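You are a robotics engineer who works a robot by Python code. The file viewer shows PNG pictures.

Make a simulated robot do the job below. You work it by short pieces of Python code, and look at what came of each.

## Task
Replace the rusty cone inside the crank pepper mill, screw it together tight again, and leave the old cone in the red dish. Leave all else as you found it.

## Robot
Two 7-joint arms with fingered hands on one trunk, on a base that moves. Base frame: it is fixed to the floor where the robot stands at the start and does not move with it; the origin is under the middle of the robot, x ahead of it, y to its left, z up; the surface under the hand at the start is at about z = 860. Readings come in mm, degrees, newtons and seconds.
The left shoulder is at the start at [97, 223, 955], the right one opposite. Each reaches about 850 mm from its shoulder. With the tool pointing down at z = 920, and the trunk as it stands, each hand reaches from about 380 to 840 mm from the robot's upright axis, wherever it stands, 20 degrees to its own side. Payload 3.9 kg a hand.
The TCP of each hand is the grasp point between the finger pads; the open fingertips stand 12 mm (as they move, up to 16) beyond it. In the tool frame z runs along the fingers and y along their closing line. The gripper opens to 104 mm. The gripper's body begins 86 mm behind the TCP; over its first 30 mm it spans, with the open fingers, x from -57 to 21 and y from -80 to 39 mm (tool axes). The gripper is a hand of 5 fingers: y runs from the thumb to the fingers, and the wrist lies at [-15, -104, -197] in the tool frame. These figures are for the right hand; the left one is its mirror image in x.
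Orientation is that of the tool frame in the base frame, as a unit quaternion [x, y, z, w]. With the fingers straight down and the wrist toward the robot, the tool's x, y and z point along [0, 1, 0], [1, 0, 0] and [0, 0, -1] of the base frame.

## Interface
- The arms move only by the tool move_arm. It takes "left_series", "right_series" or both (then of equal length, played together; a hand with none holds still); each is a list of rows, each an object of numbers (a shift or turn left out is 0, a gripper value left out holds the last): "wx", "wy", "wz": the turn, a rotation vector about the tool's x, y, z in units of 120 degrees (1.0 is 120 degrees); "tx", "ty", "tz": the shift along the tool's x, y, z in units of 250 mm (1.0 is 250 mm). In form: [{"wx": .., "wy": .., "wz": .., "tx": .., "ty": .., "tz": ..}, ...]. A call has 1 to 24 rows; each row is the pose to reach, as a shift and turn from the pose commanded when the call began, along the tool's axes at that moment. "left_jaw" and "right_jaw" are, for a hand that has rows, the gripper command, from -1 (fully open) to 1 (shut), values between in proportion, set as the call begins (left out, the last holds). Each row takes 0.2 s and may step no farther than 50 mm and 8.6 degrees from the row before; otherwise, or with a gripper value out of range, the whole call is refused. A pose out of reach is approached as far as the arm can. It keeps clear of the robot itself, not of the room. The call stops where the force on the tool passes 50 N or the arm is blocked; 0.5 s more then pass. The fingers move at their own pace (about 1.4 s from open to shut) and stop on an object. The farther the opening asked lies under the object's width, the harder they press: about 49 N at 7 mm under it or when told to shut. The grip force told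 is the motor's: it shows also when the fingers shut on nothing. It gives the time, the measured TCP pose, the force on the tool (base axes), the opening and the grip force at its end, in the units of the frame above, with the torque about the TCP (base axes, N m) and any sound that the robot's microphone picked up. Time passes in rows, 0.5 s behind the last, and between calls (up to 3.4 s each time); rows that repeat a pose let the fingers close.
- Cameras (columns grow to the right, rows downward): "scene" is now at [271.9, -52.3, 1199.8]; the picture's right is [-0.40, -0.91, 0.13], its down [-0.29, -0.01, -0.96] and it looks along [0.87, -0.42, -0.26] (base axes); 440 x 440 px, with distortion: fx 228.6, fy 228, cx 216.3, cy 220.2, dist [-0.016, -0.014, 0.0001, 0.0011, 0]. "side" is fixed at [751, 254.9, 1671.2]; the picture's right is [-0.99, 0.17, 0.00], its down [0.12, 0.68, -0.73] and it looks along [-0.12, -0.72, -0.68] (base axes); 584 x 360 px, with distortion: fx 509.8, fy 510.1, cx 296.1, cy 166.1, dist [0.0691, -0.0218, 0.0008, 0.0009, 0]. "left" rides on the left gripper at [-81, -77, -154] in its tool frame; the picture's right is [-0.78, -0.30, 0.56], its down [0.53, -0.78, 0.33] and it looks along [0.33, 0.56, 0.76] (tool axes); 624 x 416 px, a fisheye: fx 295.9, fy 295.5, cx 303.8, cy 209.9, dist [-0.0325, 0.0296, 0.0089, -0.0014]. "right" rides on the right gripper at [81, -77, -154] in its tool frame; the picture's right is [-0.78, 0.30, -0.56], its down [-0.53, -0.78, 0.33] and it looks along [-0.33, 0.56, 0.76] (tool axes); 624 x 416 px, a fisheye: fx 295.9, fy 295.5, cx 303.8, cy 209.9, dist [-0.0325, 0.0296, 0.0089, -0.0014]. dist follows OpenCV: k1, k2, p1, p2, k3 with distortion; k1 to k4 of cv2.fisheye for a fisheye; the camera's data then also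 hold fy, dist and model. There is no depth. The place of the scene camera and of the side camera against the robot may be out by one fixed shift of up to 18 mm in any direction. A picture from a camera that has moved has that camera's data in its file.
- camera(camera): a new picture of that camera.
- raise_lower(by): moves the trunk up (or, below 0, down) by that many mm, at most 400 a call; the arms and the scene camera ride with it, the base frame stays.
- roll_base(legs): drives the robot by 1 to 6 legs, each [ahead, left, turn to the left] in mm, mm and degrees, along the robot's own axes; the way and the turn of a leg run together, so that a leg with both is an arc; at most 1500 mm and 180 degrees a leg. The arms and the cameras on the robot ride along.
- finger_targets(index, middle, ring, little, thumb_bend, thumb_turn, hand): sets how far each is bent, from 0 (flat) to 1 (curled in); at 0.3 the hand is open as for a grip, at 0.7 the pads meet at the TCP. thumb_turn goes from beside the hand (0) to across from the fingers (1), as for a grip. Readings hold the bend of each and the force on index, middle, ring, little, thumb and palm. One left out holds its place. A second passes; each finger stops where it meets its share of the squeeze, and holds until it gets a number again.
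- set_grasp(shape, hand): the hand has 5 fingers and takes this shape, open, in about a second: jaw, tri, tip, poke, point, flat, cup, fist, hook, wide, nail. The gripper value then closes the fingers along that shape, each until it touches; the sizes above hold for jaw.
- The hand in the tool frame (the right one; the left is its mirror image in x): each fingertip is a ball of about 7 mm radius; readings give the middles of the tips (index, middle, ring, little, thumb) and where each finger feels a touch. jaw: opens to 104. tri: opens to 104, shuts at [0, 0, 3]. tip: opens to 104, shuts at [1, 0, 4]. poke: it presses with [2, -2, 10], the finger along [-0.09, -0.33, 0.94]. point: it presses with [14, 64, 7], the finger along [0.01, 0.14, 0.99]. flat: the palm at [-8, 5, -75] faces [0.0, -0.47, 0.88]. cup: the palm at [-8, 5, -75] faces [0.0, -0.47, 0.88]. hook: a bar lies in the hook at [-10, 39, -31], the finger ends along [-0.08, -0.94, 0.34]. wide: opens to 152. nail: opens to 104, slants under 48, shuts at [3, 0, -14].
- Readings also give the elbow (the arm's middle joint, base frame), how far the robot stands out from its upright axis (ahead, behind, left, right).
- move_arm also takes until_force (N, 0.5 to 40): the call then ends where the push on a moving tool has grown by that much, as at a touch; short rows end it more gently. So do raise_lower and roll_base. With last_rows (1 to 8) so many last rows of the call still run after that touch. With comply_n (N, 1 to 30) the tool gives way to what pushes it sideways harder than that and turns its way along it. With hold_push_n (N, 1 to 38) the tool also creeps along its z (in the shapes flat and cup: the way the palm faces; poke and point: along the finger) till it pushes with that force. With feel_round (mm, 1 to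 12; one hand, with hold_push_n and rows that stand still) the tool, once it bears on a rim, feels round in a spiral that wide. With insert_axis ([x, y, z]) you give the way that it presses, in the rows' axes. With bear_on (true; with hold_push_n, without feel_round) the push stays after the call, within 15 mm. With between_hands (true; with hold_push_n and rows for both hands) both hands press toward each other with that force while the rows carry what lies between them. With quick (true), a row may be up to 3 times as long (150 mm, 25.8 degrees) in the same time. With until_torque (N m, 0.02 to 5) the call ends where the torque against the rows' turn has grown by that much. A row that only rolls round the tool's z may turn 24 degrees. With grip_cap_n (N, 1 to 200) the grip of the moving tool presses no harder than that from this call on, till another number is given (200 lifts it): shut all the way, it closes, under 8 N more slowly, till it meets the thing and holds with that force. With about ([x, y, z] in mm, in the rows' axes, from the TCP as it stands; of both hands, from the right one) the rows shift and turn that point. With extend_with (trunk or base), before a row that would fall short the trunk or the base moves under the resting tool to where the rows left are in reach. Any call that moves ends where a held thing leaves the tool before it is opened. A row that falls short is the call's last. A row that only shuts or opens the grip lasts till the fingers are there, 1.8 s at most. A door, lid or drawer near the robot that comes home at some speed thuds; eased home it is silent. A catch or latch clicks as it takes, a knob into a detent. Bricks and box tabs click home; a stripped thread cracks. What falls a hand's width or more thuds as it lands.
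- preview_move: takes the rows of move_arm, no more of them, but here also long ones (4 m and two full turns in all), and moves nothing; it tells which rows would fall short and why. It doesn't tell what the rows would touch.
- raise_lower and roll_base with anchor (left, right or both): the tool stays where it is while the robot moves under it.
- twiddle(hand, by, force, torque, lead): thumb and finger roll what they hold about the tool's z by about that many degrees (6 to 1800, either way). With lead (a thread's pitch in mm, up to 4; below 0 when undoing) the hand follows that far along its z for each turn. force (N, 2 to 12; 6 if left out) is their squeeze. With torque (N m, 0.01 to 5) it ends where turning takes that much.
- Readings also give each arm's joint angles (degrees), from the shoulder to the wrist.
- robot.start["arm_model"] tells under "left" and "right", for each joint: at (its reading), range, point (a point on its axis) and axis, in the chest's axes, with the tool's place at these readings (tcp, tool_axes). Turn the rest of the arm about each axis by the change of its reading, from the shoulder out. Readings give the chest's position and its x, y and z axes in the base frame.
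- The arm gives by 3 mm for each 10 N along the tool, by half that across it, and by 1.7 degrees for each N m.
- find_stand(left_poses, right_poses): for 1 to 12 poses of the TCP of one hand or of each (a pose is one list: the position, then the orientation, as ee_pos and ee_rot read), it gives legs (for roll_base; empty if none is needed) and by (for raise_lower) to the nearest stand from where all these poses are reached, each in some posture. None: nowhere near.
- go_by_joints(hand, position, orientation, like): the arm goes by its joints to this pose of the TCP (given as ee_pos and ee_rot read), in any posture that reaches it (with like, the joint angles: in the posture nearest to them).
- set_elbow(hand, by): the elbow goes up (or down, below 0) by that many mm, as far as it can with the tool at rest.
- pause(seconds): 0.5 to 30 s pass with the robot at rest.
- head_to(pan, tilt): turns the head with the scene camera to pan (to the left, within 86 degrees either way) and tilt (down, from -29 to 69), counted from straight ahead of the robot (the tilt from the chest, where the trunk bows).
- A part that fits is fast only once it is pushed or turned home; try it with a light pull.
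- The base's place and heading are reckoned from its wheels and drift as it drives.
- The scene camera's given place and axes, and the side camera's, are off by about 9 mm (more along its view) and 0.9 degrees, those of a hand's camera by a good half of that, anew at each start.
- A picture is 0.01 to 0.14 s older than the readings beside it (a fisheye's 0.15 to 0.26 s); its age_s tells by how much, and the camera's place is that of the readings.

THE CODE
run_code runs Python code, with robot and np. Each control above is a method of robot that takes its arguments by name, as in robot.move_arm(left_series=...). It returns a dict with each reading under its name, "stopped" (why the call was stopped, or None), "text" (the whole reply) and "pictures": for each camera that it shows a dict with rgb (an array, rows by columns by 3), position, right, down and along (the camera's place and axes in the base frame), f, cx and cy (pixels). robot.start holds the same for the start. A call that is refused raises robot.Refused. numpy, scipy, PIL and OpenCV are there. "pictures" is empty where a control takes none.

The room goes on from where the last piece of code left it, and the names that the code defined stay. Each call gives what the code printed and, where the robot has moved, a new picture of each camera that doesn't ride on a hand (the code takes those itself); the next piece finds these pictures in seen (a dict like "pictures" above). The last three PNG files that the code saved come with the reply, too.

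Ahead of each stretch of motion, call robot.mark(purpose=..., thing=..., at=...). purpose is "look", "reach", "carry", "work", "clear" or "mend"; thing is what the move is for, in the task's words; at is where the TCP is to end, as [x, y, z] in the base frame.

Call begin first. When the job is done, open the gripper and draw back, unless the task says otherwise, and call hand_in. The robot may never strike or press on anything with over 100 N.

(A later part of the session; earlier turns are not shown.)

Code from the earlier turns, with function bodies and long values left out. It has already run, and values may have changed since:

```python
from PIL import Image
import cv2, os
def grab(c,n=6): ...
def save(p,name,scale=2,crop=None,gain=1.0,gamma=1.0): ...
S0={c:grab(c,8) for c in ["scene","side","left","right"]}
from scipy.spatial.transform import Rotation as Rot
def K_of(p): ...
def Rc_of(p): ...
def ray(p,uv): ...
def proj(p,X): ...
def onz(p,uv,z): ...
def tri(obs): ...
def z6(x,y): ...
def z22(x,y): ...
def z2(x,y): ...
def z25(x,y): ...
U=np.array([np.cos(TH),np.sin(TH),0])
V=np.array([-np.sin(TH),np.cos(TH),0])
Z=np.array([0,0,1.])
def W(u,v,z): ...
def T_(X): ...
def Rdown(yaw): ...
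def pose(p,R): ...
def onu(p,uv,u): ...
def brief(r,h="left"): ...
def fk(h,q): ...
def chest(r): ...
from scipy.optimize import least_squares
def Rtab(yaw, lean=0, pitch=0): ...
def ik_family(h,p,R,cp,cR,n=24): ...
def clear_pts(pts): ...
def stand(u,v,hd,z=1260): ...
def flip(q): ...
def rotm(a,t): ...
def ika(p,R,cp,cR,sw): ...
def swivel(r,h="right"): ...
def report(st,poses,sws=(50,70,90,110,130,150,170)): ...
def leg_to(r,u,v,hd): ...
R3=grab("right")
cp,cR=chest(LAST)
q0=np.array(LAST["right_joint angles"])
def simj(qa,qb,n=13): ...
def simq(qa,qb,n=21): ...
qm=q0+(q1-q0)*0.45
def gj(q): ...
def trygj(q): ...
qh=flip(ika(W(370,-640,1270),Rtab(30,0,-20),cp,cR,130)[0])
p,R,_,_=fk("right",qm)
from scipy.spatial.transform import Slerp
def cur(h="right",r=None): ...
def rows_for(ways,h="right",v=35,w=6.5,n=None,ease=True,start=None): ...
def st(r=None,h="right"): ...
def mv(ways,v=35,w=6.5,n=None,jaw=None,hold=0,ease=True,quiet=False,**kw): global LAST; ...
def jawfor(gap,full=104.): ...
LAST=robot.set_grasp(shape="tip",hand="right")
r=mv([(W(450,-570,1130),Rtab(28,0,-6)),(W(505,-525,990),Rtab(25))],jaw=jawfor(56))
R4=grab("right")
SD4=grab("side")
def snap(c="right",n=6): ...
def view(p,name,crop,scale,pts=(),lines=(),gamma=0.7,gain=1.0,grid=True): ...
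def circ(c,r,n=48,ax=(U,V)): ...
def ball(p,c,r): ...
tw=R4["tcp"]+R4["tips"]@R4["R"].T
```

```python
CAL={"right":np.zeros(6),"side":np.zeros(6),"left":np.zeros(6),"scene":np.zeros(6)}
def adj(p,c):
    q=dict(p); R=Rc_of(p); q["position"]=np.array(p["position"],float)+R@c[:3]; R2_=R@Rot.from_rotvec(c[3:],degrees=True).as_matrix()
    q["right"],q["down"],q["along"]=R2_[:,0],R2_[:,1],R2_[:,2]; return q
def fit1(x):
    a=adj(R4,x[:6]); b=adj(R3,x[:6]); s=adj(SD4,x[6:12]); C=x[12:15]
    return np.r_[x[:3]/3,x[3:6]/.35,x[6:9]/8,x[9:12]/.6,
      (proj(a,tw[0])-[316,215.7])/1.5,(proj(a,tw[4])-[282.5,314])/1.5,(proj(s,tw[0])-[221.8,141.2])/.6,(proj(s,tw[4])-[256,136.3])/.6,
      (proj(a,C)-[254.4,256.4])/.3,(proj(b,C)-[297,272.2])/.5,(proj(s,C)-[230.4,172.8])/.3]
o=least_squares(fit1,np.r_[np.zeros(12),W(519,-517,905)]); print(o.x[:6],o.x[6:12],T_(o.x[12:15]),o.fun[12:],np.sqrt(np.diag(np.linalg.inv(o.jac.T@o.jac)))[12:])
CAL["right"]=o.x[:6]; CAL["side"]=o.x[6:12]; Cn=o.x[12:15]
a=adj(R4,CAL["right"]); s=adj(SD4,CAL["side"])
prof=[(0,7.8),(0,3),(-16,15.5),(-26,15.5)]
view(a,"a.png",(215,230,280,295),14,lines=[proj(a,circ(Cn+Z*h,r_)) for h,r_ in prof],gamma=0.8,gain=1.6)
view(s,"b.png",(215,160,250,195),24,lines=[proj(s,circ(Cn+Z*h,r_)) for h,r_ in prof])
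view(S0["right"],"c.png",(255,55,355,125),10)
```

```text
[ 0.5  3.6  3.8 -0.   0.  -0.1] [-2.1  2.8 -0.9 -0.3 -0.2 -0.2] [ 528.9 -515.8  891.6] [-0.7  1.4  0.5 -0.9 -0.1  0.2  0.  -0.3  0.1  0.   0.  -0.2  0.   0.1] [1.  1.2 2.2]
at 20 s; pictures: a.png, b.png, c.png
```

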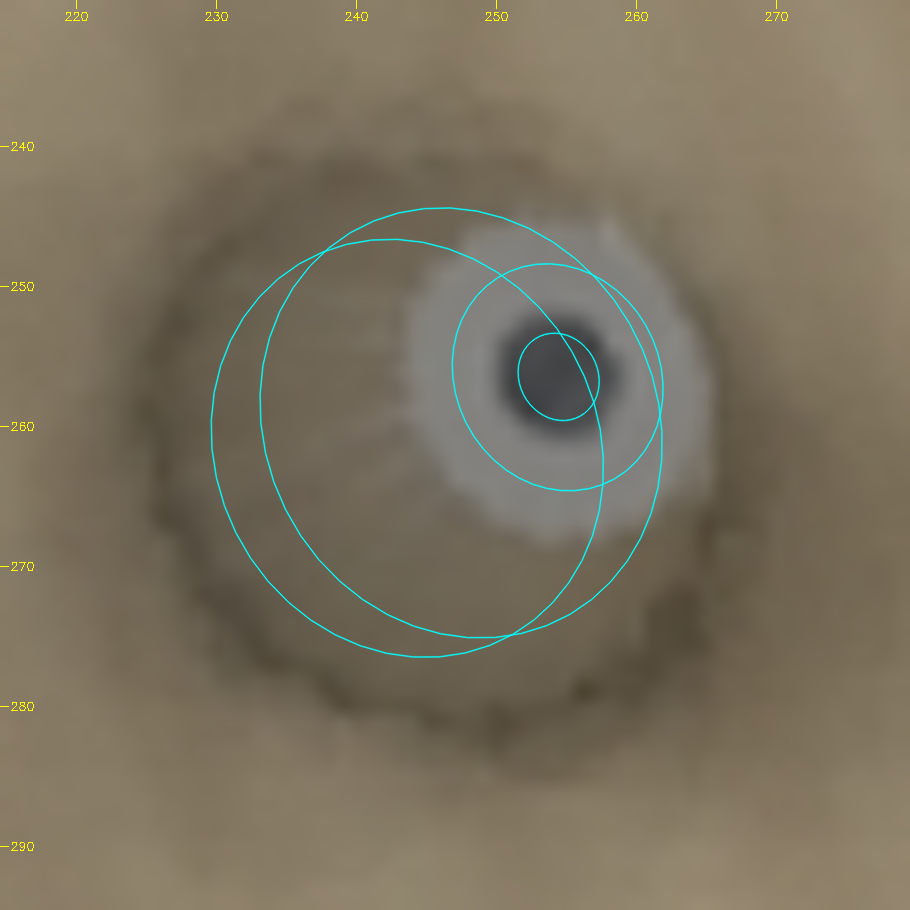

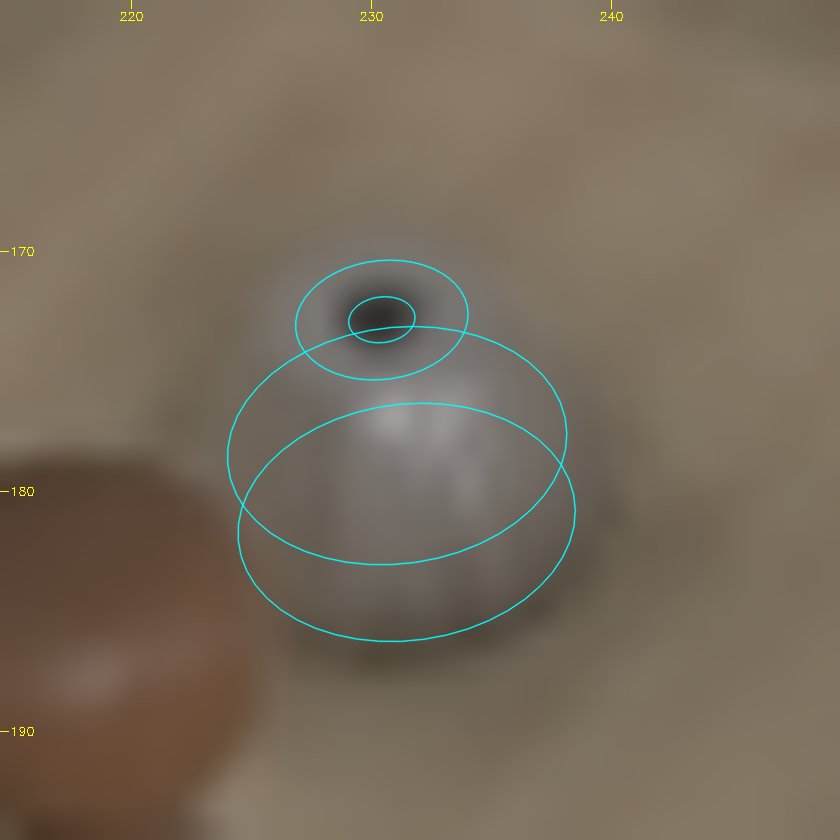

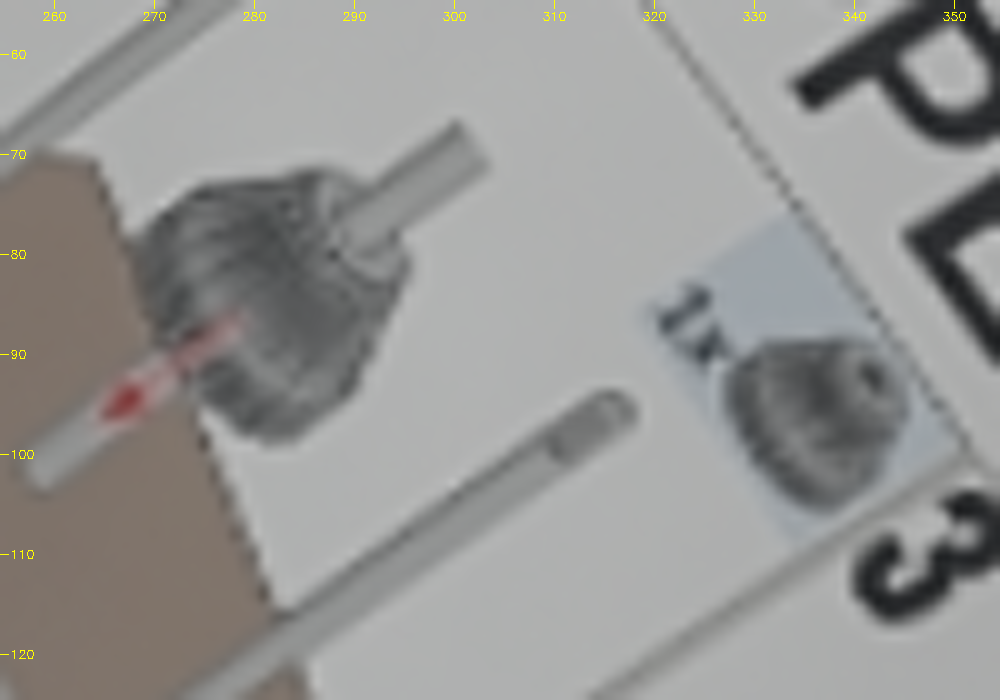

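```python
robot.mark(purpose="reach",thing="new cone",at=list(W(529,-516,877)))
r=mv([(W(527,-517,925),Rtab(25)),(W(529,-516,892),Rtab(25))],v=25)
R5=snap(); SD5=snap("side")
a=adj(R5,CAL["right"]); s=adj(SD5,CAL["side"]); tw5=R5["tcp"]+R5["tips"]@R5["R"].T
prof=[(0,10.5),(0,4.2),(-17,20),(-28,20)]
view(a,"a.png",(230,190,370,350),7,lines=[proj(a,circ(Cn+Z*h,r_)) for h,r_ in prof]+[ball(a,tw5[0],7),ball(a,tw5[4],7)],gamma=0.8,gain=1.6)
view(s,"b.png",(195,120,275,200),12,lines=[proj(s,circ(Cn+Z*h,r_)) for h,r_ in prof]+[ball(s,tw5[0],7),ball(s,tw5[4],7)])
```

```text
t 20.9 stop: None | tcp [ 518.7 -520.6  948.2] F [-0.3 -0.5 -0.8] M [0.0, -0.01, -0.01] gap 55.7 grip 0.0 ff [0.1, 0.0, 0.0, 0.0, 0.0, 0.0]
   q [-66.4, 133.6, 6.8, 63.0, 119.7, -14.2, 36.7] sw 24 board 173 elbow [ 228.5 -710.8 1334.7] chestz 1259.7
   >> right hand out of reach, approached as far as the arm can: row 3 (row 3: joint 1 at its end (1 is at the shoulder); short by 10.0 mm and 0.0 degrees)
   >> right joints allow a turn about the tool's z of: [10.0, 0.0]
at 21 s; pictures: scene, side, a.png, b.png
```

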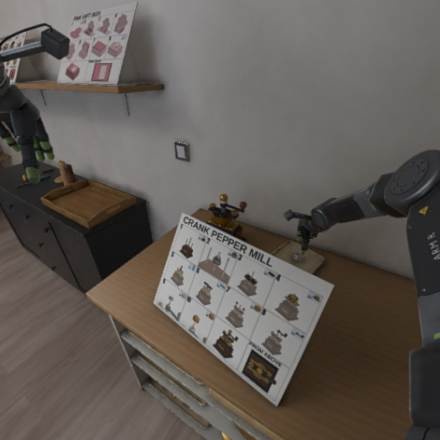

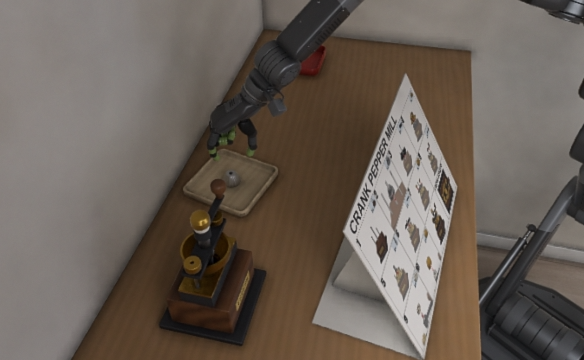

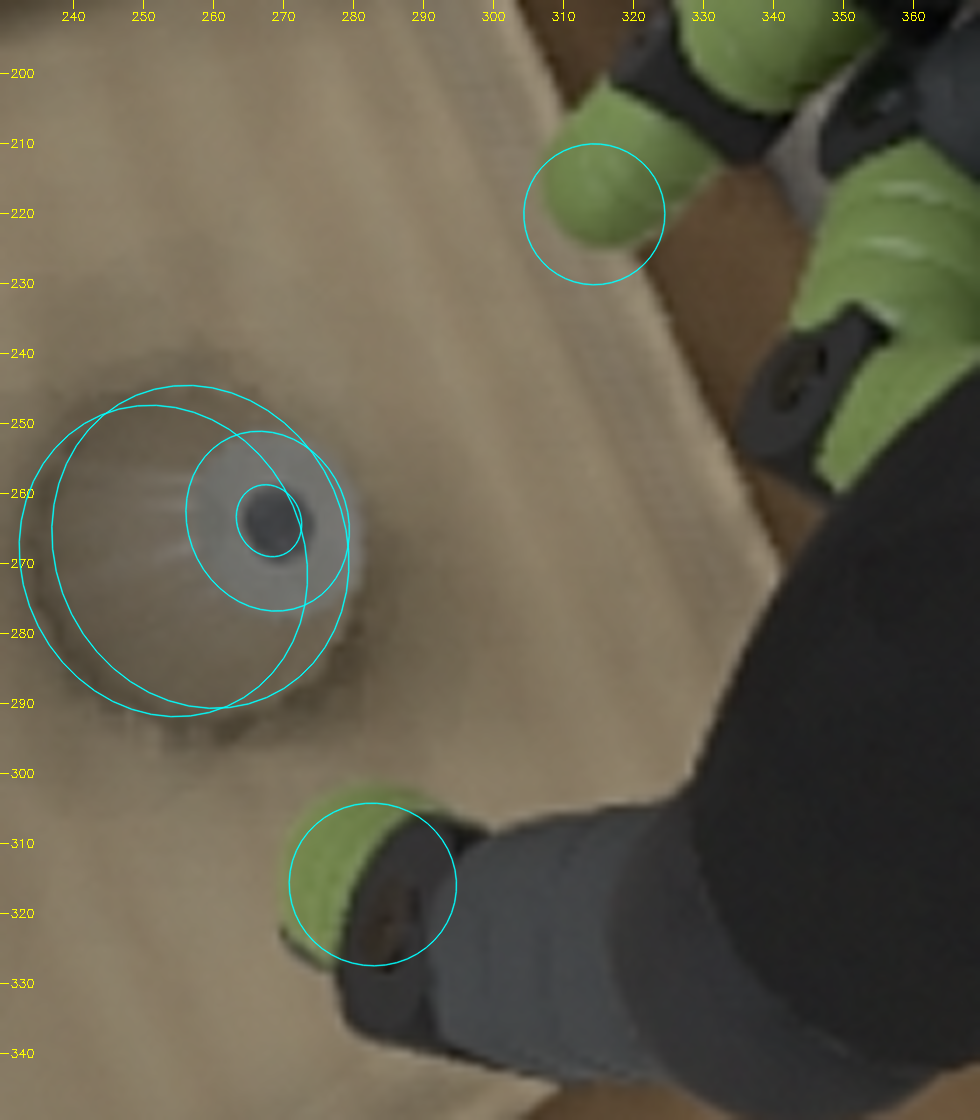

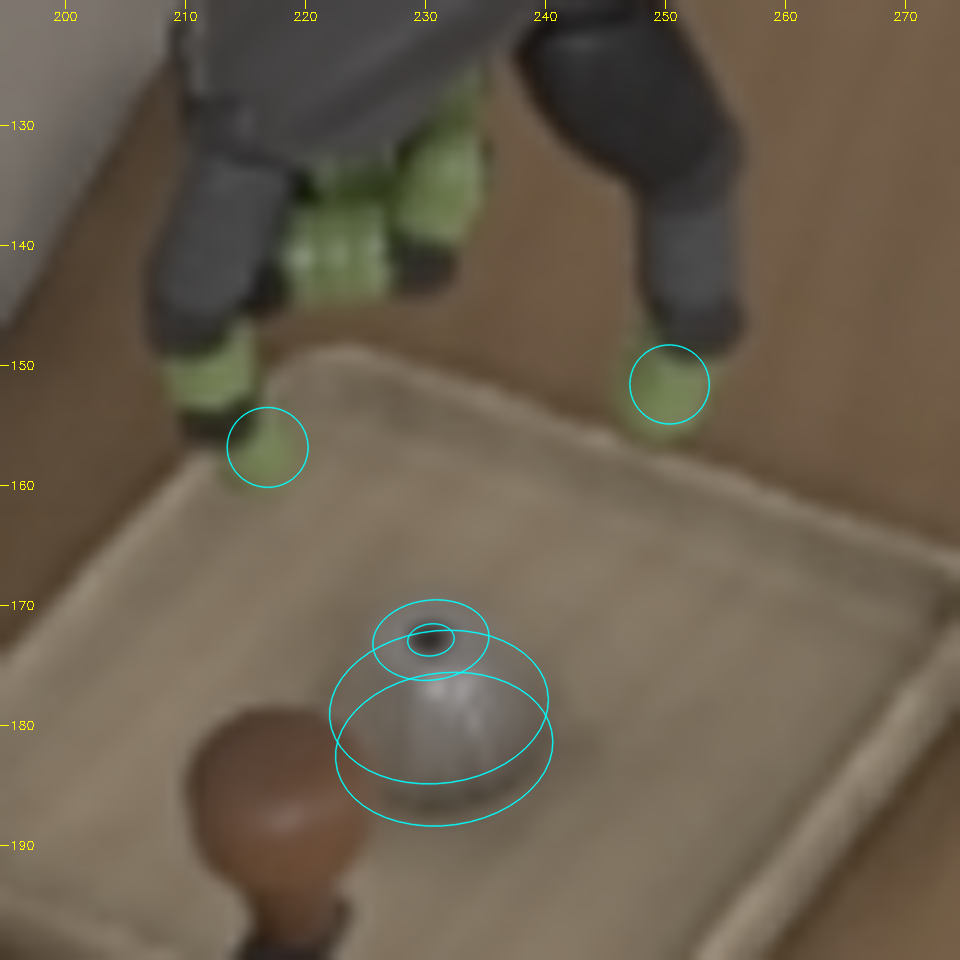

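```python
cp,cR=chest(LAST); q0=np.array(LAST["right_joint angles"])
for z_ in (950,990):
  for sw in (80,100,120):
    q1=flip(ika(W(519,-521,z_),Rtab(25),cp,cR,sw)[0]); print(z_,sw,np.round(q1),simq(q0,q1))
q1=flip(ika(W(519,-521,950),Rtab(25),cp,cR,110)[0]); simj(q0,q1)
for P_ in [(505,-525,990),(480,-545,1000),(450,-570,1000),(430,-590,1000)]:
    print(P_,[np.round(flip(ika(W(*P_),Rtab(25),cp,cR,sw)[0])[:3]) for sw in (50,70,80,90,110)])
r=robot.preview_move(right_series=rows_for([(W(450,-570,1130),Rtab(28))])); print(r)
```

```text
950 80 [ 78.  66. -93.  63.  68. -44.  40.] [ 338.8  670.1 -179.  -158.2]
950 100 [ 55.  63. -55.  63.  56. -53.  34.] [ 299.6  666.9 -179.  -144.6]
950 120 [ 42.  56. -27.  63.  44. -61.  25.] [ 276.7  664.1 -179.  -127.2]
990 80 [  87.   68. -100.   65.   71.  -47.   39.] [ 333.2  668.6 -179.  -173.1]
990 100 [ 61.  66. -59.  65.  58. -57.  33.] [ 289.7  664.3 -179.  -156.3]
990 120 [ 46.  58. -28.  65.  45. -66.  26.] [ 263.8  660.3 -179.  -134. ]
0.00 [ 518.2 -520.6  949.4] dev 0 maxu 599 minz 939 board 179 173 j6 -14
0.08 [ 557.6 -582.6  999. ] dev 86 maxu 636 minz 985 board 218 210 j6 -17
0.17 [ 581.  -646.1 1031.6] dev 160 maxu 657 minz 1015 board 250 242 j6 -21
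0.25 [ 591.1 -704.7 1045.9] dev 218 maxu 664 minz 1029 board 271 268 j6 -25
0.33 [ 591.3 -752.6 1042.7] dev 258 maxu 663 minz 1026 board 282 278 j6 -28
0.42 [ 584.9 -784.7 1025.4] dev 281 maxu 655 minz 1010 board 284 282 j6 -32
0.50 [ 574.9 -797.8  998.8] dev 285 maxu 645 minz 986 board 282 281 j6 -35
0.58 [ 563.7 -790.7  968.7] dev 273 maxu 635 minz 958 board 275 276 j6 -39
0.67 [ 553.  -763.9  941. ] dev 244 maxu 625 minz 928 board 264 264 j6 -43
0.75 [ 543.5 -719.6  921.4] dev 201 maxu 618 minz 907 board 252 238 j6 -46
0.83 [ 535.2 -661.6  914.4] dev 145 maxu 612 minz 900 board 234 206 j6 -50
0.92 [ 527.6 -594.   923.4] dev 77 maxu 607 minz 910 board 211 171 j6 -53
1.00 [ 519.3 -521.7  950.3] dev 0 maxu 600 minz 940 board 180 136 j6 -57
(505, -525, 990) [array([ 119.,   60., -154.]), array([ 102.,   68., -122.]), array([  88.,   70., -100.]), array([ 71.,  70., -77.]), array([ 48.,  64., -38.])]
(480, -545, 1000) [array([ 131.,   62., -164.]), array([ 113.,   73., -133.]), array([  93.,   76., -105.]), array([ 68.,  76., -73.]), array([ 37.,  67., -28.])]
(450, -570, 1000) [array([ 143.,   64., -176.]), array([ 130.,   78., -149.]), array([ 100.,   82., -112.]), array([ 51.,  81., -56.]), array([ 20.,  70., -12.])]
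(430, -590, 1000) [array([152.,  66., 175.]), array([ 150.,   80., -169.]), array([ 119.,   87., -132.]), array([ 19.,  84., -25.]), array([ 6., 70.,  2.])]
{'stopped': None, 'text': 'every row is in reach\nright fingertips at the last pose, as now bent (base frame): [[705.0, -568.0, 1126.0], [668.0, -580.0, 1177.0], [665.0, -596.0, 1185.0], [665.0, -607.0, 1192.0], [634.0, -573.0, 1127.0]]', 'every row is in reach': '', 'right fingertips at the last pose, as now bent (base frame)': [[705.0, -568.0, 1126.0], [668.0, -580.0, 1177.0], [665.0, -596.0, 1185.0], [665.0, -607.0, 1192.0], [634.0, -573.0, 1127.0]], 'pictures': {}}
at 21 s; pictures: scene, side
```

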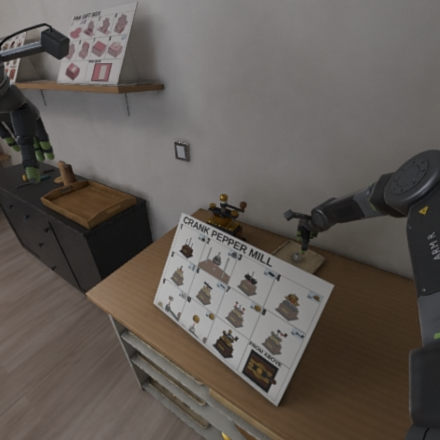

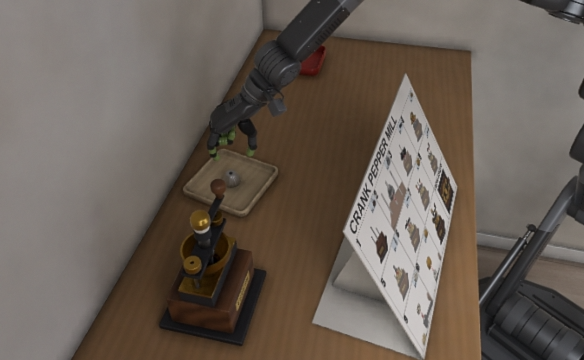

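```python
def alt(q):
    q=np.array(q,float); q[0]=(q[0]+360)%360-180; q[1]=180-q[1]; q[2]=(q[2]+360)%360-180; return q
for z_,yaw in [(950,25),(950,10),(950,0),(980,25),(980,10),(1000,10)]:
    print(z_,yaw,[np.round(alt(flip(ika(W(528,-516,z_),Rtab(yaw),cp,cR,sw)[0]))[[0,1,4,5]]) for sw in (0,15,30,45,60)])
    print(robot.preview_move(right_series=rows_for([(W(528,-516,z_),Rtab(yaw))],v=10))["text"].split("\n")[0])
```

```text
950 25 [array([ -69.,  145., -162.,  -12.]), array([-68., 138., 150., -13.]), array([-69., 131., 118., -18.]), array([-74., 125.,  99., -26.]), array([-83., 119.,  85., -33.])]
right hand would fall short: row 2 (row 2: joint 1 at its end (1 is at the shoulder); short by 6.0 mm and 0.0 degrees; another posture of the arm reaches the last pose; with extend_with the robot looks for a place from which the rows are in reach)
950 10 [array([-69., 148., 148., -13.]), array([-68., 141., 117., -19.]), array([-70., 134.,  98., -26.]), array([-74., 127.,  85., -34.]), array([-83., 122.,  74., -42.])]
right hand would fall short: row 3, 4 (row 3: joint 1 at its end (1 is at the shoulder); short by 4.0 mm and 5.0 degrees; another posture of the arm reaches the last pose; with extend_with the robot looks for a place from which the rows are in reach)
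950 0 [array([-70., 150., 134., -20.]), array([-70., 142., 111., -26.]), array([-71., 136.,  95., -33.]), array([-76., 129.,  82., -41.]), array([-84., 124.,  71., -48.])]
right hand would fall short: row 3, 4, 5, 6 (row 3: joint 1 at its end (1 is at the shoulder); short by 2.0 mm and 4.0 degrees; another posture of the arm reaches the last pose; with extend_with the robot looks for a place from which the rows are in reach)
980 25 [array([ -64.,  146., -165.,  -14.]), array([-63., 139., 151., -15.]), array([-64., 132., 120., -20.]), array([-68., 125., 101., -28.]), array([-76., 119.,  87., -35.])]
every row is in reach
980 10 [array([-65., 149., 151., -15.]), array([-63., 141., 121., -21.]), array([-64., 134., 101., -28.]), array([-68., 127.,  88., -36.]), array([-77., 121.,  76., -44.])]
every row is in reach
1000 10 [array([-62., 149., 154., -16.]), array([-60., 142., 123., -22.]), array([-61., 134., 104., -29.]), array([-65., 127.,  90., -37.]), array([-72., 121.,  78., -45.])]
every row is in reach
at 21 s; pictures: scene, side
```

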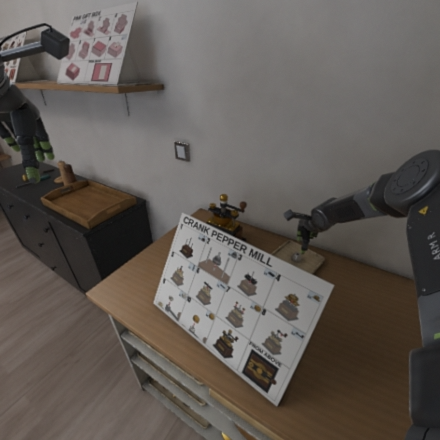

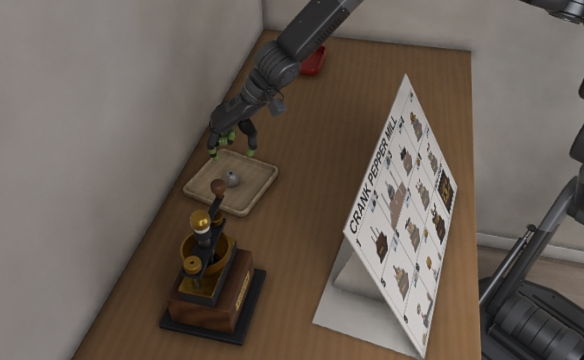

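```python
robot.mark(purpose="reach",thing="new cone",at=list(W(528,-516,893)))
LAST=robot.raise_lower(by=-115,anchor="right"); st(); print(LAST["chest position"],LAST["chest axes"])
def fit2(x):
    a=adj(R4,x[:6]); b=adj(R3,x[:6]); c=adj(R5,x[:6]); s=adj(SD4,x[6:12]); C=x[12:15]
    return np.r_[x[:3]/3,x[3:6]/.35,x[6:9]/8,x[9:12]/.6,
      (proj(a,tw[0])-[316,215.7])/1.5,(proj(a,tw[4])-[282.5,314])/1.5,(proj(s,tw[0])-[221.8,141.2])/.6,(proj(s,tw[4])-[256,136.3])/.6,
      (proj(s,tw5[0])-[216.3,157.3])/.6,(proj(s,tw5[4])-[249.8,152.7])/.6,
      (proj(a,C)-[254.4,256.4])/.4,(proj(b,C)-[297,272.2])/.5,(proj(s,C)-[230.4,172.8])/.3,(proj(c,C)-[269.3,264.7])/.4]
o=least_squares(fit2,np.r_[np.zeros(12),W(519,-517,905)]); print(o.x[:6],o.x[6:12],T_(o.x[12:15]),o.fun[12:])
CAL["right"]=o.x[:6]; CAL["side"]=o.x[6:12]; Cn=o.x[12:15]
print(robot.preview_move(right_series=rows_for([(Cn+Z*25,Rtab(25)),(Cn-Z*18,Rtab(25))],v=15))["text"])
```

```text
t 23.3 stop: None | tcp [ 518.9 -520.3  947.7] F [-0.5  0.2 -0.5] M [0.02, -0.01, -0.01] gap 55.7 grip 0.2 ff [0.0, 0.1, 0.0, 0.0, 0.0, 0.0]
   q [-39.3, 132.2, -0.9, 72.8, 118.6, -24.5, 33.5] sw 34 board 154 elbow [ 213.3 -745.6 1286.7] chestz 1144.8
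[-33.1, -358.3, 1144.8] [[0.8388, 0.5405, -0.0657], [-0.5416, 0.8407, 0.0017], [0.0561, 0.0342, 0.9978]]
[-0.   3.6  4.8 -0.1  0.1 -0.1] [-2.8  4.4  2.3 -0.1 -0.2 -0.3] [ 528.2 -516.3  893.5] [-0.5  1.3  0.7 -0.7 -0.6  1.  -0.2  0.6  0.3  0.   0.5 -1.   1.3  0.9
 -0.1 -0.4 -0.  -0.3 -1.2 -0.7]
every row is in reach
right fingertips at the last pose, as now bent (base frame): [[799.0, -553.0, 871.0], [762.0, -563.0, 922.0], [758.0, -579.0, 930.0], [757.0, -590.0, 937.0], [728.0, -555.0, 873.0]]
at 23 s; pictures: scene, side
```

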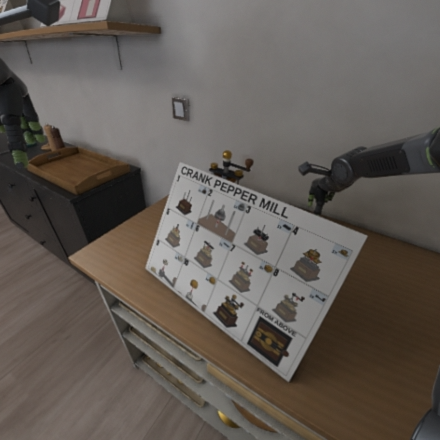

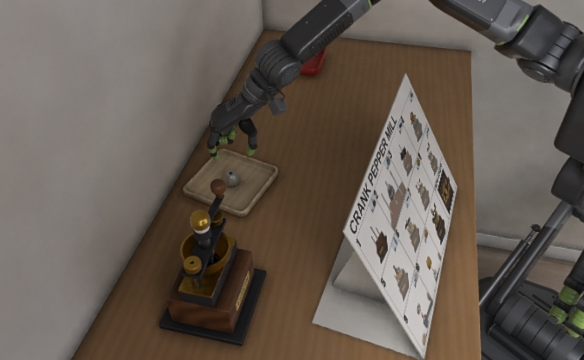

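```python
r=mv([(W(527,-517,920),Rtab(25)),(W(528,-516.3,889),Rtab(25))],v=18)
R6=snap(); SD6=snap("side")
a=adj(R6,CAL["right"]); s=adj(SD6,CAL["side"]); tw6=R6["tcp"]+R6["tips"]@R6["R"].T
prof=[(0,10.3),(0,4.2),(-17,19.3),(-28,19.3)]
view(a,"a.png",(240,190,380,350),7,lines=[proj(a,circ(Cn+Z*h,r_)) for h,r_ in prof]+[ball(a,tw6[0],7),ball(a,tw6[4],7)],gamma=0.8,gain=1.6)
view(s,"b.png",(195,130,275,200),12,lines=[proj(s,circ(Cn+Z*h,r_)) for h,r_ in prof]+[ball(s,tw6[0],7),ball(s,tw6[4],7)])
```

```text
t 24.7 stop: None | tcp [ 529.2 -516.4  890.9] F [-0.4 -0.2  0.2] M [-0.04, 0.01, 0.01] gap 55.7 grip 0.0 ff [0.0, 0.0, 0.0, 0.0, 0.1, 0.0]
   q [-50.7, 131.6, 3.6, 68.0, 118.4, -19.9, 34.5] sw 31 board 132 elbow [ 227.  -723.7 1254.2] chestz 1144.7
   >> right joints allow a turn about the tool's z of: [60.0, -30.0]
at 25 s; pictures: scene, side, a.png, b.png
```

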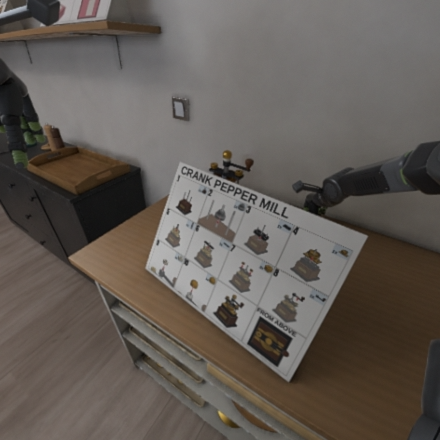

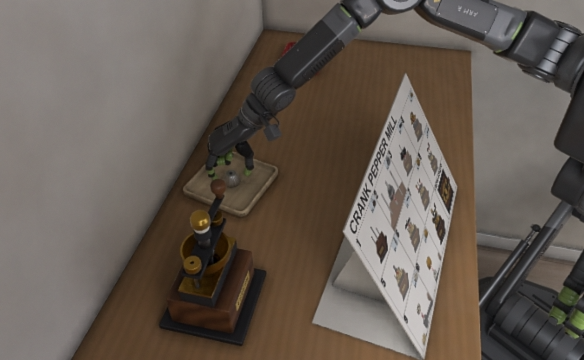

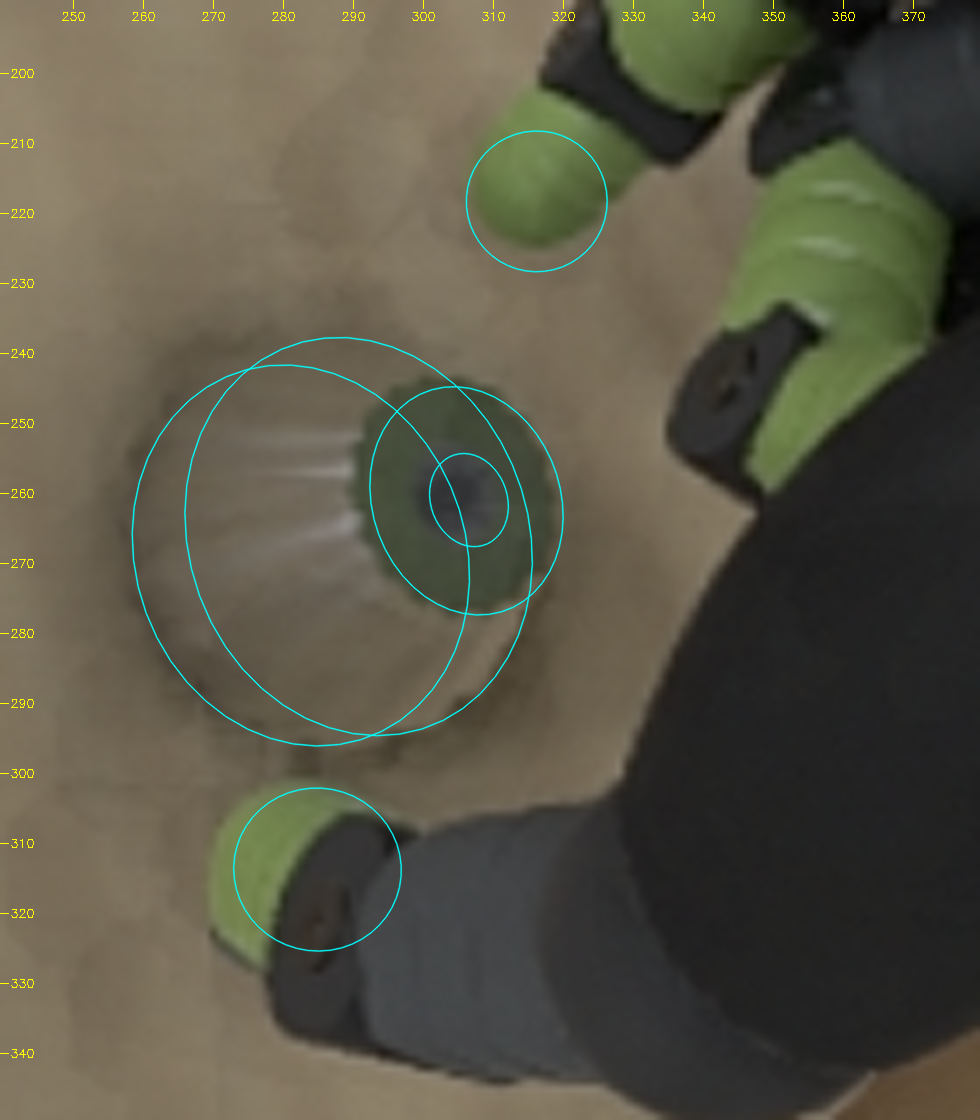

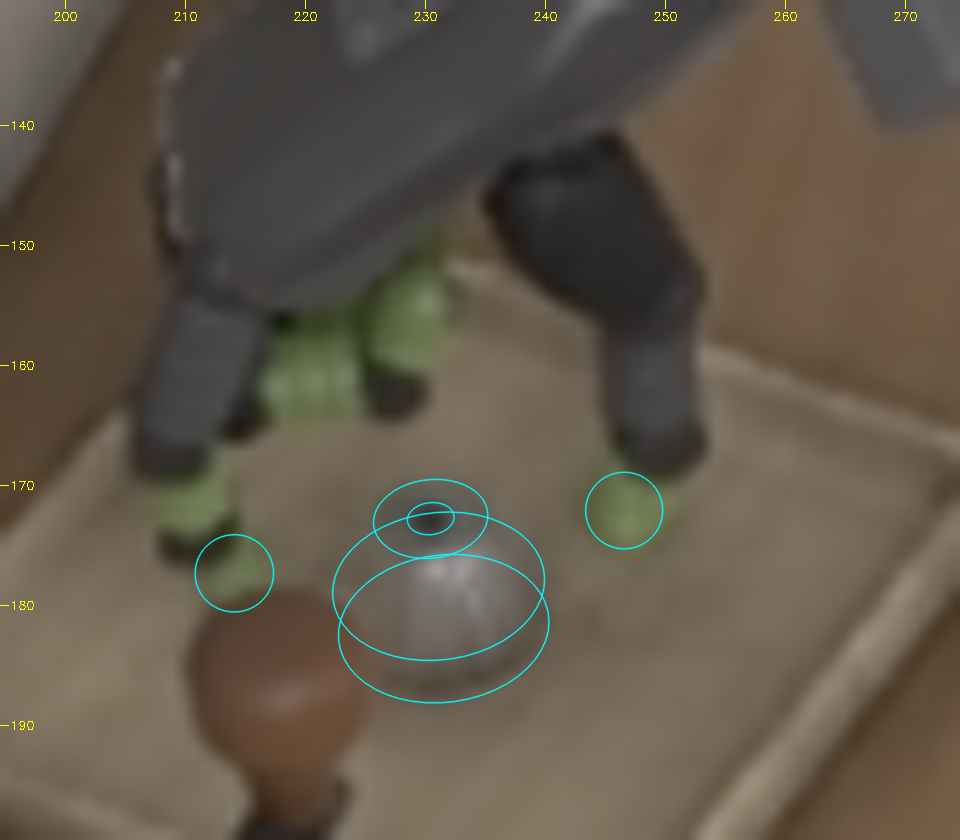

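```python
r=mv([(W(528.3,-516,870),Rtab(25))],n=7,ease=False,until_force=2.0)
print(r["text"][-900:])
```

```text
t 26.3 stop: stopped in row 6 (right hand): the force on the tool changed by as much as was asked; the commanded pose now lies on the row's line, as far along as the tool got | tcp [ 527.1 -516.5  878.7] F [-0.4 -0.7 -0.5] M [-0.02, -0.05, -0.01] gap 55.7 grip 0.1 ff [0.1, 0.0, 0.0, 0.1, 0.1, 0.0]
   q [-52.5, 131.7, 3.6, 67.8, 117.8, -18.2, 35.7] sw 30 board 128 elbow [ 234.7 -721.3 1247.2] chestz 1144.7
   >> right joints allow a turn about the tool's z of: [60.0, -30.0]
   >> stopped in row 6 (right hand): the force on the tool changed by as much as was asked; the commanded pose now lies on the row's line, as far along as the tool got
_finger_gap: 55.7
right_grasp_force: 0.1
right_shape: tip
right_bend: [0.48, 0.93, 0.95, 0.96, 0.49, 1.0]
right_finger forces: [0.1, 0.0, 0.0, 0.1, 0.1, 0.0]
right_fingertips: [[0.2, 35.2, 4.5], [-9.6, -3.4, -47.1], [-24.8, -7.2, -55.9], [-36.3, -7.0, -62.4], [-0.2, -35.9, 2.7]]
right_joint angles: [-52.5, 131.7, 3.6, 67.8, 117.8, -18.2, 35.7]
right_elbow: [413.6, -626.4, 1247.2]
right joints allow a turn about the tool's z of: [60.0, -30.0]
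trunk travel left (down, up): [-259.0, 132.0]
robot x, y, heading: [-22.4, -353.7, 32.8]
stands out: [642.0, 389.0, 392.0, 663.0]
chest position: [-32.7, -358.3, 1144.7]
chest axes: [[0.8387, 0.5405, -0.0661], [-0.5416, 0.8406, 0.0018], [0.0566, 0.0343, 0.9978]]
head pan, tilt: [-24.0, 33.1]
stopped in row 6 (right hand): the force on the tool changed by as much as was asked; the commanded pose now lies on the row's line, as far along as the tool got
at 26 s; pictures: scene, side
```

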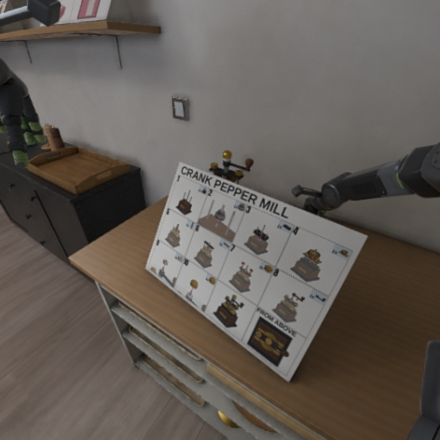

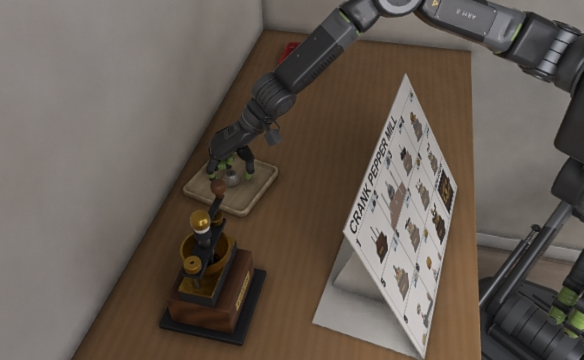

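```python
def grip(cap,jaw=1,n=1,**kw):
    global LAST
    LAST=robot.move_arm(right_series=[dict(tx=0.)]*n,right_jaw=float(jaw),**({"grip_cap_n":cap} if cap else {}),**kw); st(); print("   tips",LAST["right_fingertips"][0],LAST["right_fingertips"][4]); return LAST
robot.mark(purpose="reach",thing="new cone",at=list(cur()[0]))
grip(12)
R7=snap(); view(R7,"a.png",(240,190,380,350),7,gamma=0.8,gain=1.6)
```

```text
t 28.2 stop: None | tcp [ 527.  -516.1  879.1] F [0.7 0.3 0.1] M [0.02, 0.02, -0.04] gap 33.9 grip 12.0 ff [11.1, 0.0, 0.0, 0.0, 10.1, 0.0]
   q [-52.5, 131.7, 3.6, 67.8, 117.8, -18.3, 35.7] sw 30 board 128 elbow [ 235.1 -718.1 1247.7] chestz 1144.7
   >> right_touch: [[0.6, 18.7, 3.7], -, -, -, [0.4, -18.4, 3.3]]
   >> right joints allow a turn about the tool's z of: [60.0, -30.0]
   tips [0.8, 23.3, 4.3] [0.2, -25.0, 3.2]
at 28 s; pictures: scene, side, a.png
```

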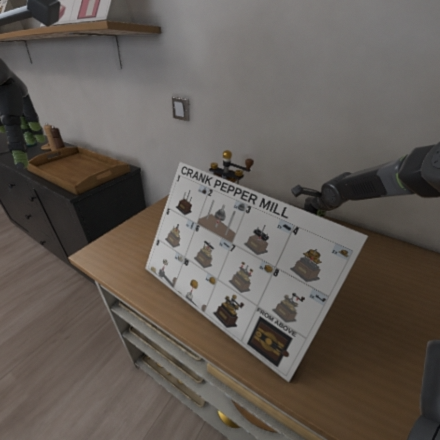

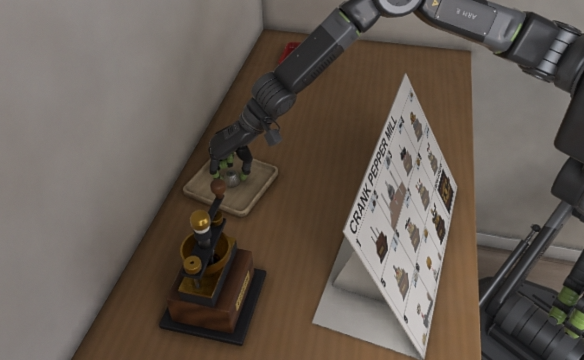

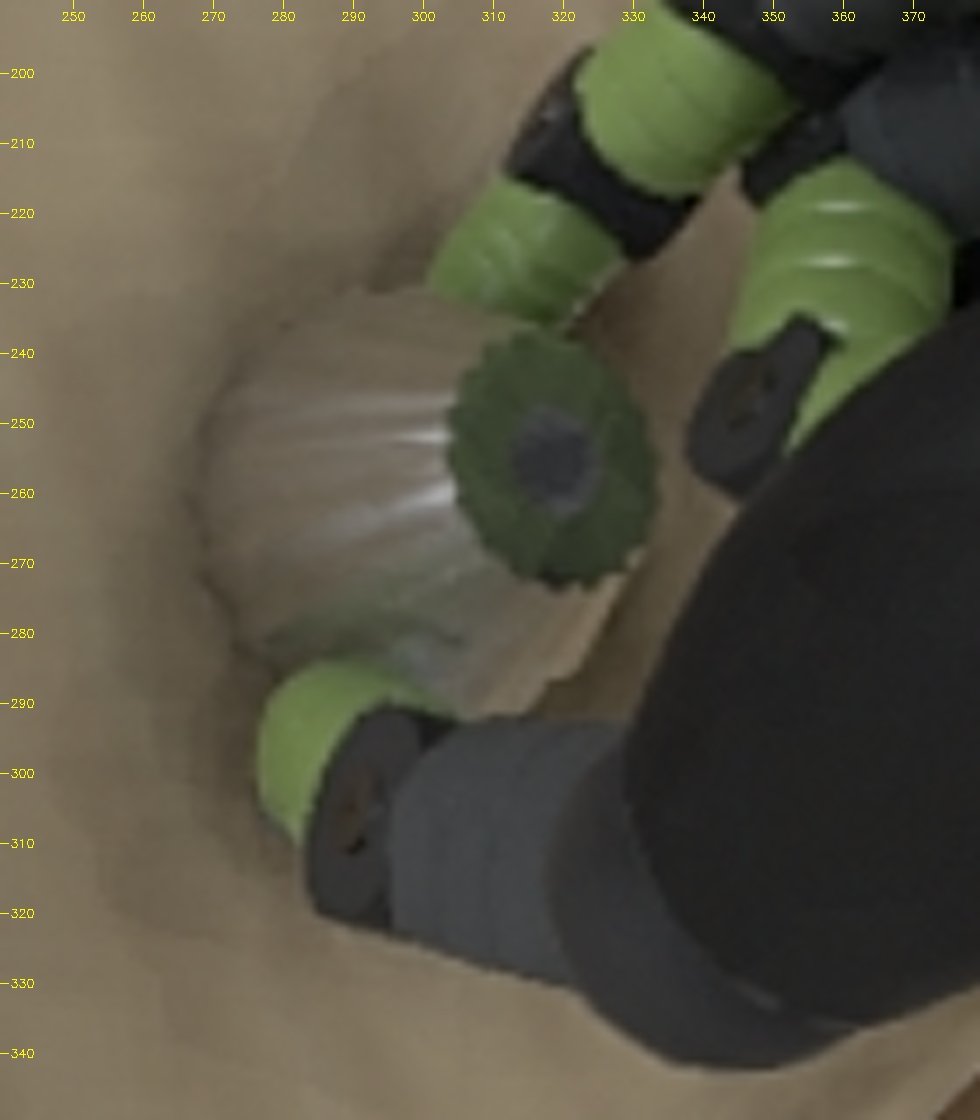

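```python
robot.mark(purpose="carry",thing="new cone",at=list(W(440,-580,1110)))
r=mv([(W(526,-517,915),Rtab(25)),(W(470,-560,1030),Rtab(25)),(W(440,-580,1110),Rtab(25))],v=28)
LAST=robot.raise_lower(by=115); st()
R8=snap(); view(R8,"a.png",(240,190,380,350),5,gamma=0.8,gain=1.3)
cp,cR=chest(LAST)
for P_ in [T_(cur()[0]),(420,-590,1225),(400,-600,1225),(380,-610,1225)]:
    print(P_,[np.round(flip(ika(W(*P_),Rtab(25),cp,cR,sw)[0])[:3]) for sw in (70,90,100,110,120,140)])
```

```text
t 30.0 stop: stopped in row 7 (right hand): the held thing left the tool; the commanded pose is now the measured one | tcp [ 497.4 -541.1  977.4] F [0.9 0.7 0.1] M [0.0, 0.01, 0.0] gap 8.0 grip 0.1 ff [0.0, 0.1, 0.0, 0.1, 0.1, 0.0]
   q [-27.5, 131.3, -6.9, 81.1, 114.5, -26.3, 36.5] sw 38 board 168 elbow [ 200.6 -777.5 1316.3] chestz 1144.3
   >> right joints allow a turn about the tool's z of: [100.0, -70.0]
   >> stopped in row 7 (right hand): the held thing left the tool; the commanded pose is now the measured one
t 31.9 stop: None | tcp [ 497.3 -541.9 1092.3] F [-0.2 -0.4 -0.7] M [-0.01, -0.01, 0.03] gap 0.2 grip 11.9 ff [0.0, 0.0, 0.0, 0.0, 0.1, 0.0]
   q [-38.7, 118.5, 17.1, 77.1, 93.6, -40.7, 41.9] sw 57 board 242 elbow [ 214.4 -823.4 1374.6] chestz 1259.9
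[ 497.3 -541.9 1092.3] [array([ 132.,   68., -144.]), array([100.,  74., -98.]), array([ 79.,  74., -69.]), array([ 62.,  70., -46.]), array([ 53.,  66., -29.]), array([46., 54., -6.])]
(420, -590, 1225) [array([ 179.,   62., -178.]), array([ 170.,   75., -155.]), array([ 149.,   81., -127.]), array([102.,  82., -73.]), array([ 69.,  78., -34.]), array([55., 64., -6.])]
(400, -600, 1225) [array([-174.,   61.,  176.]), array([-177.,   75., -167.]), array([ 167.,   82., -144.]), array([103.,  85., -74.]), array([ 61.,  80., -25.]), array([50., 66., -1.])]
(380, -610, 1225) [array([-167.,   60.,  171.]), array([-165.,   75., -177.]), array([-171.,   82., -165.]), array([110.,  88., -80.]), array([ 49.,  82., -13.]), array([45., 66.,  4.])]
at 32 s; pictures: scene, side, a.png
```

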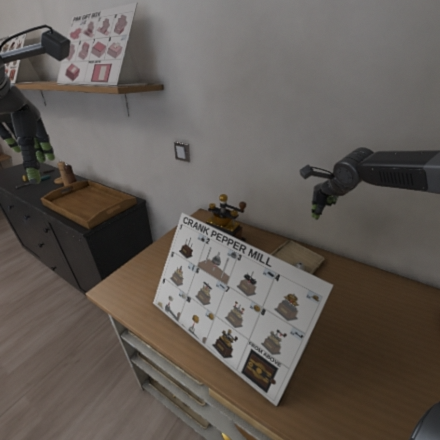

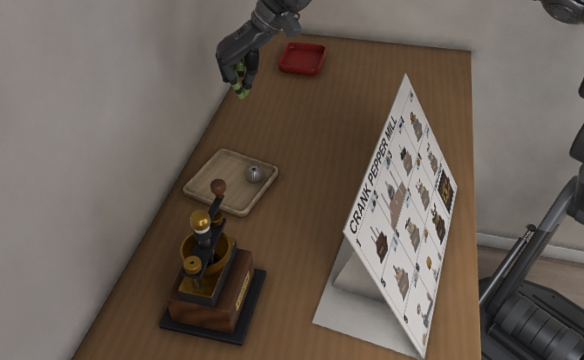

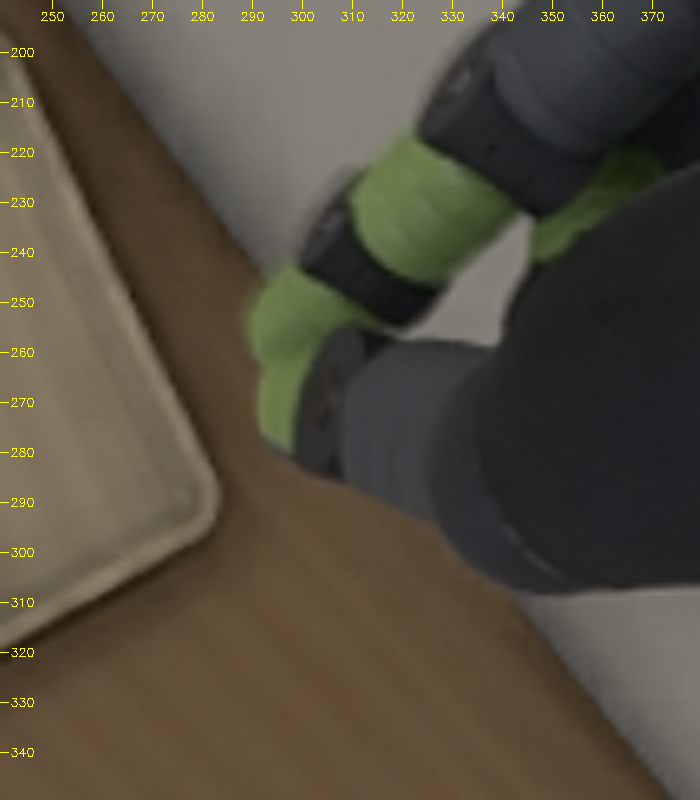

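```python
R8=snap(n=8); SD8=snap("side",8)
save(R8,"a.png",2,gamma=0.8)
view(SD8,"b.png",(230,150,285,200),18)
a=adj(R8,CAL["right"]); s=adj(SD8,CAL["side"])
X=onz(s,(254.5,174),882); print(T_(X),proj(a,X)); uv=proj(a,X)
view(R8,"c.png",(uv[0]-35,uv[1]-35,uv[0]+35,uv[1]+35),14,gain=1.5,gamma=0.8)
```

```text
[ 480.2 -536.2  882. ] [196.7 296.9]
at 34 s; pictures: a.png, b.png, c.png
```

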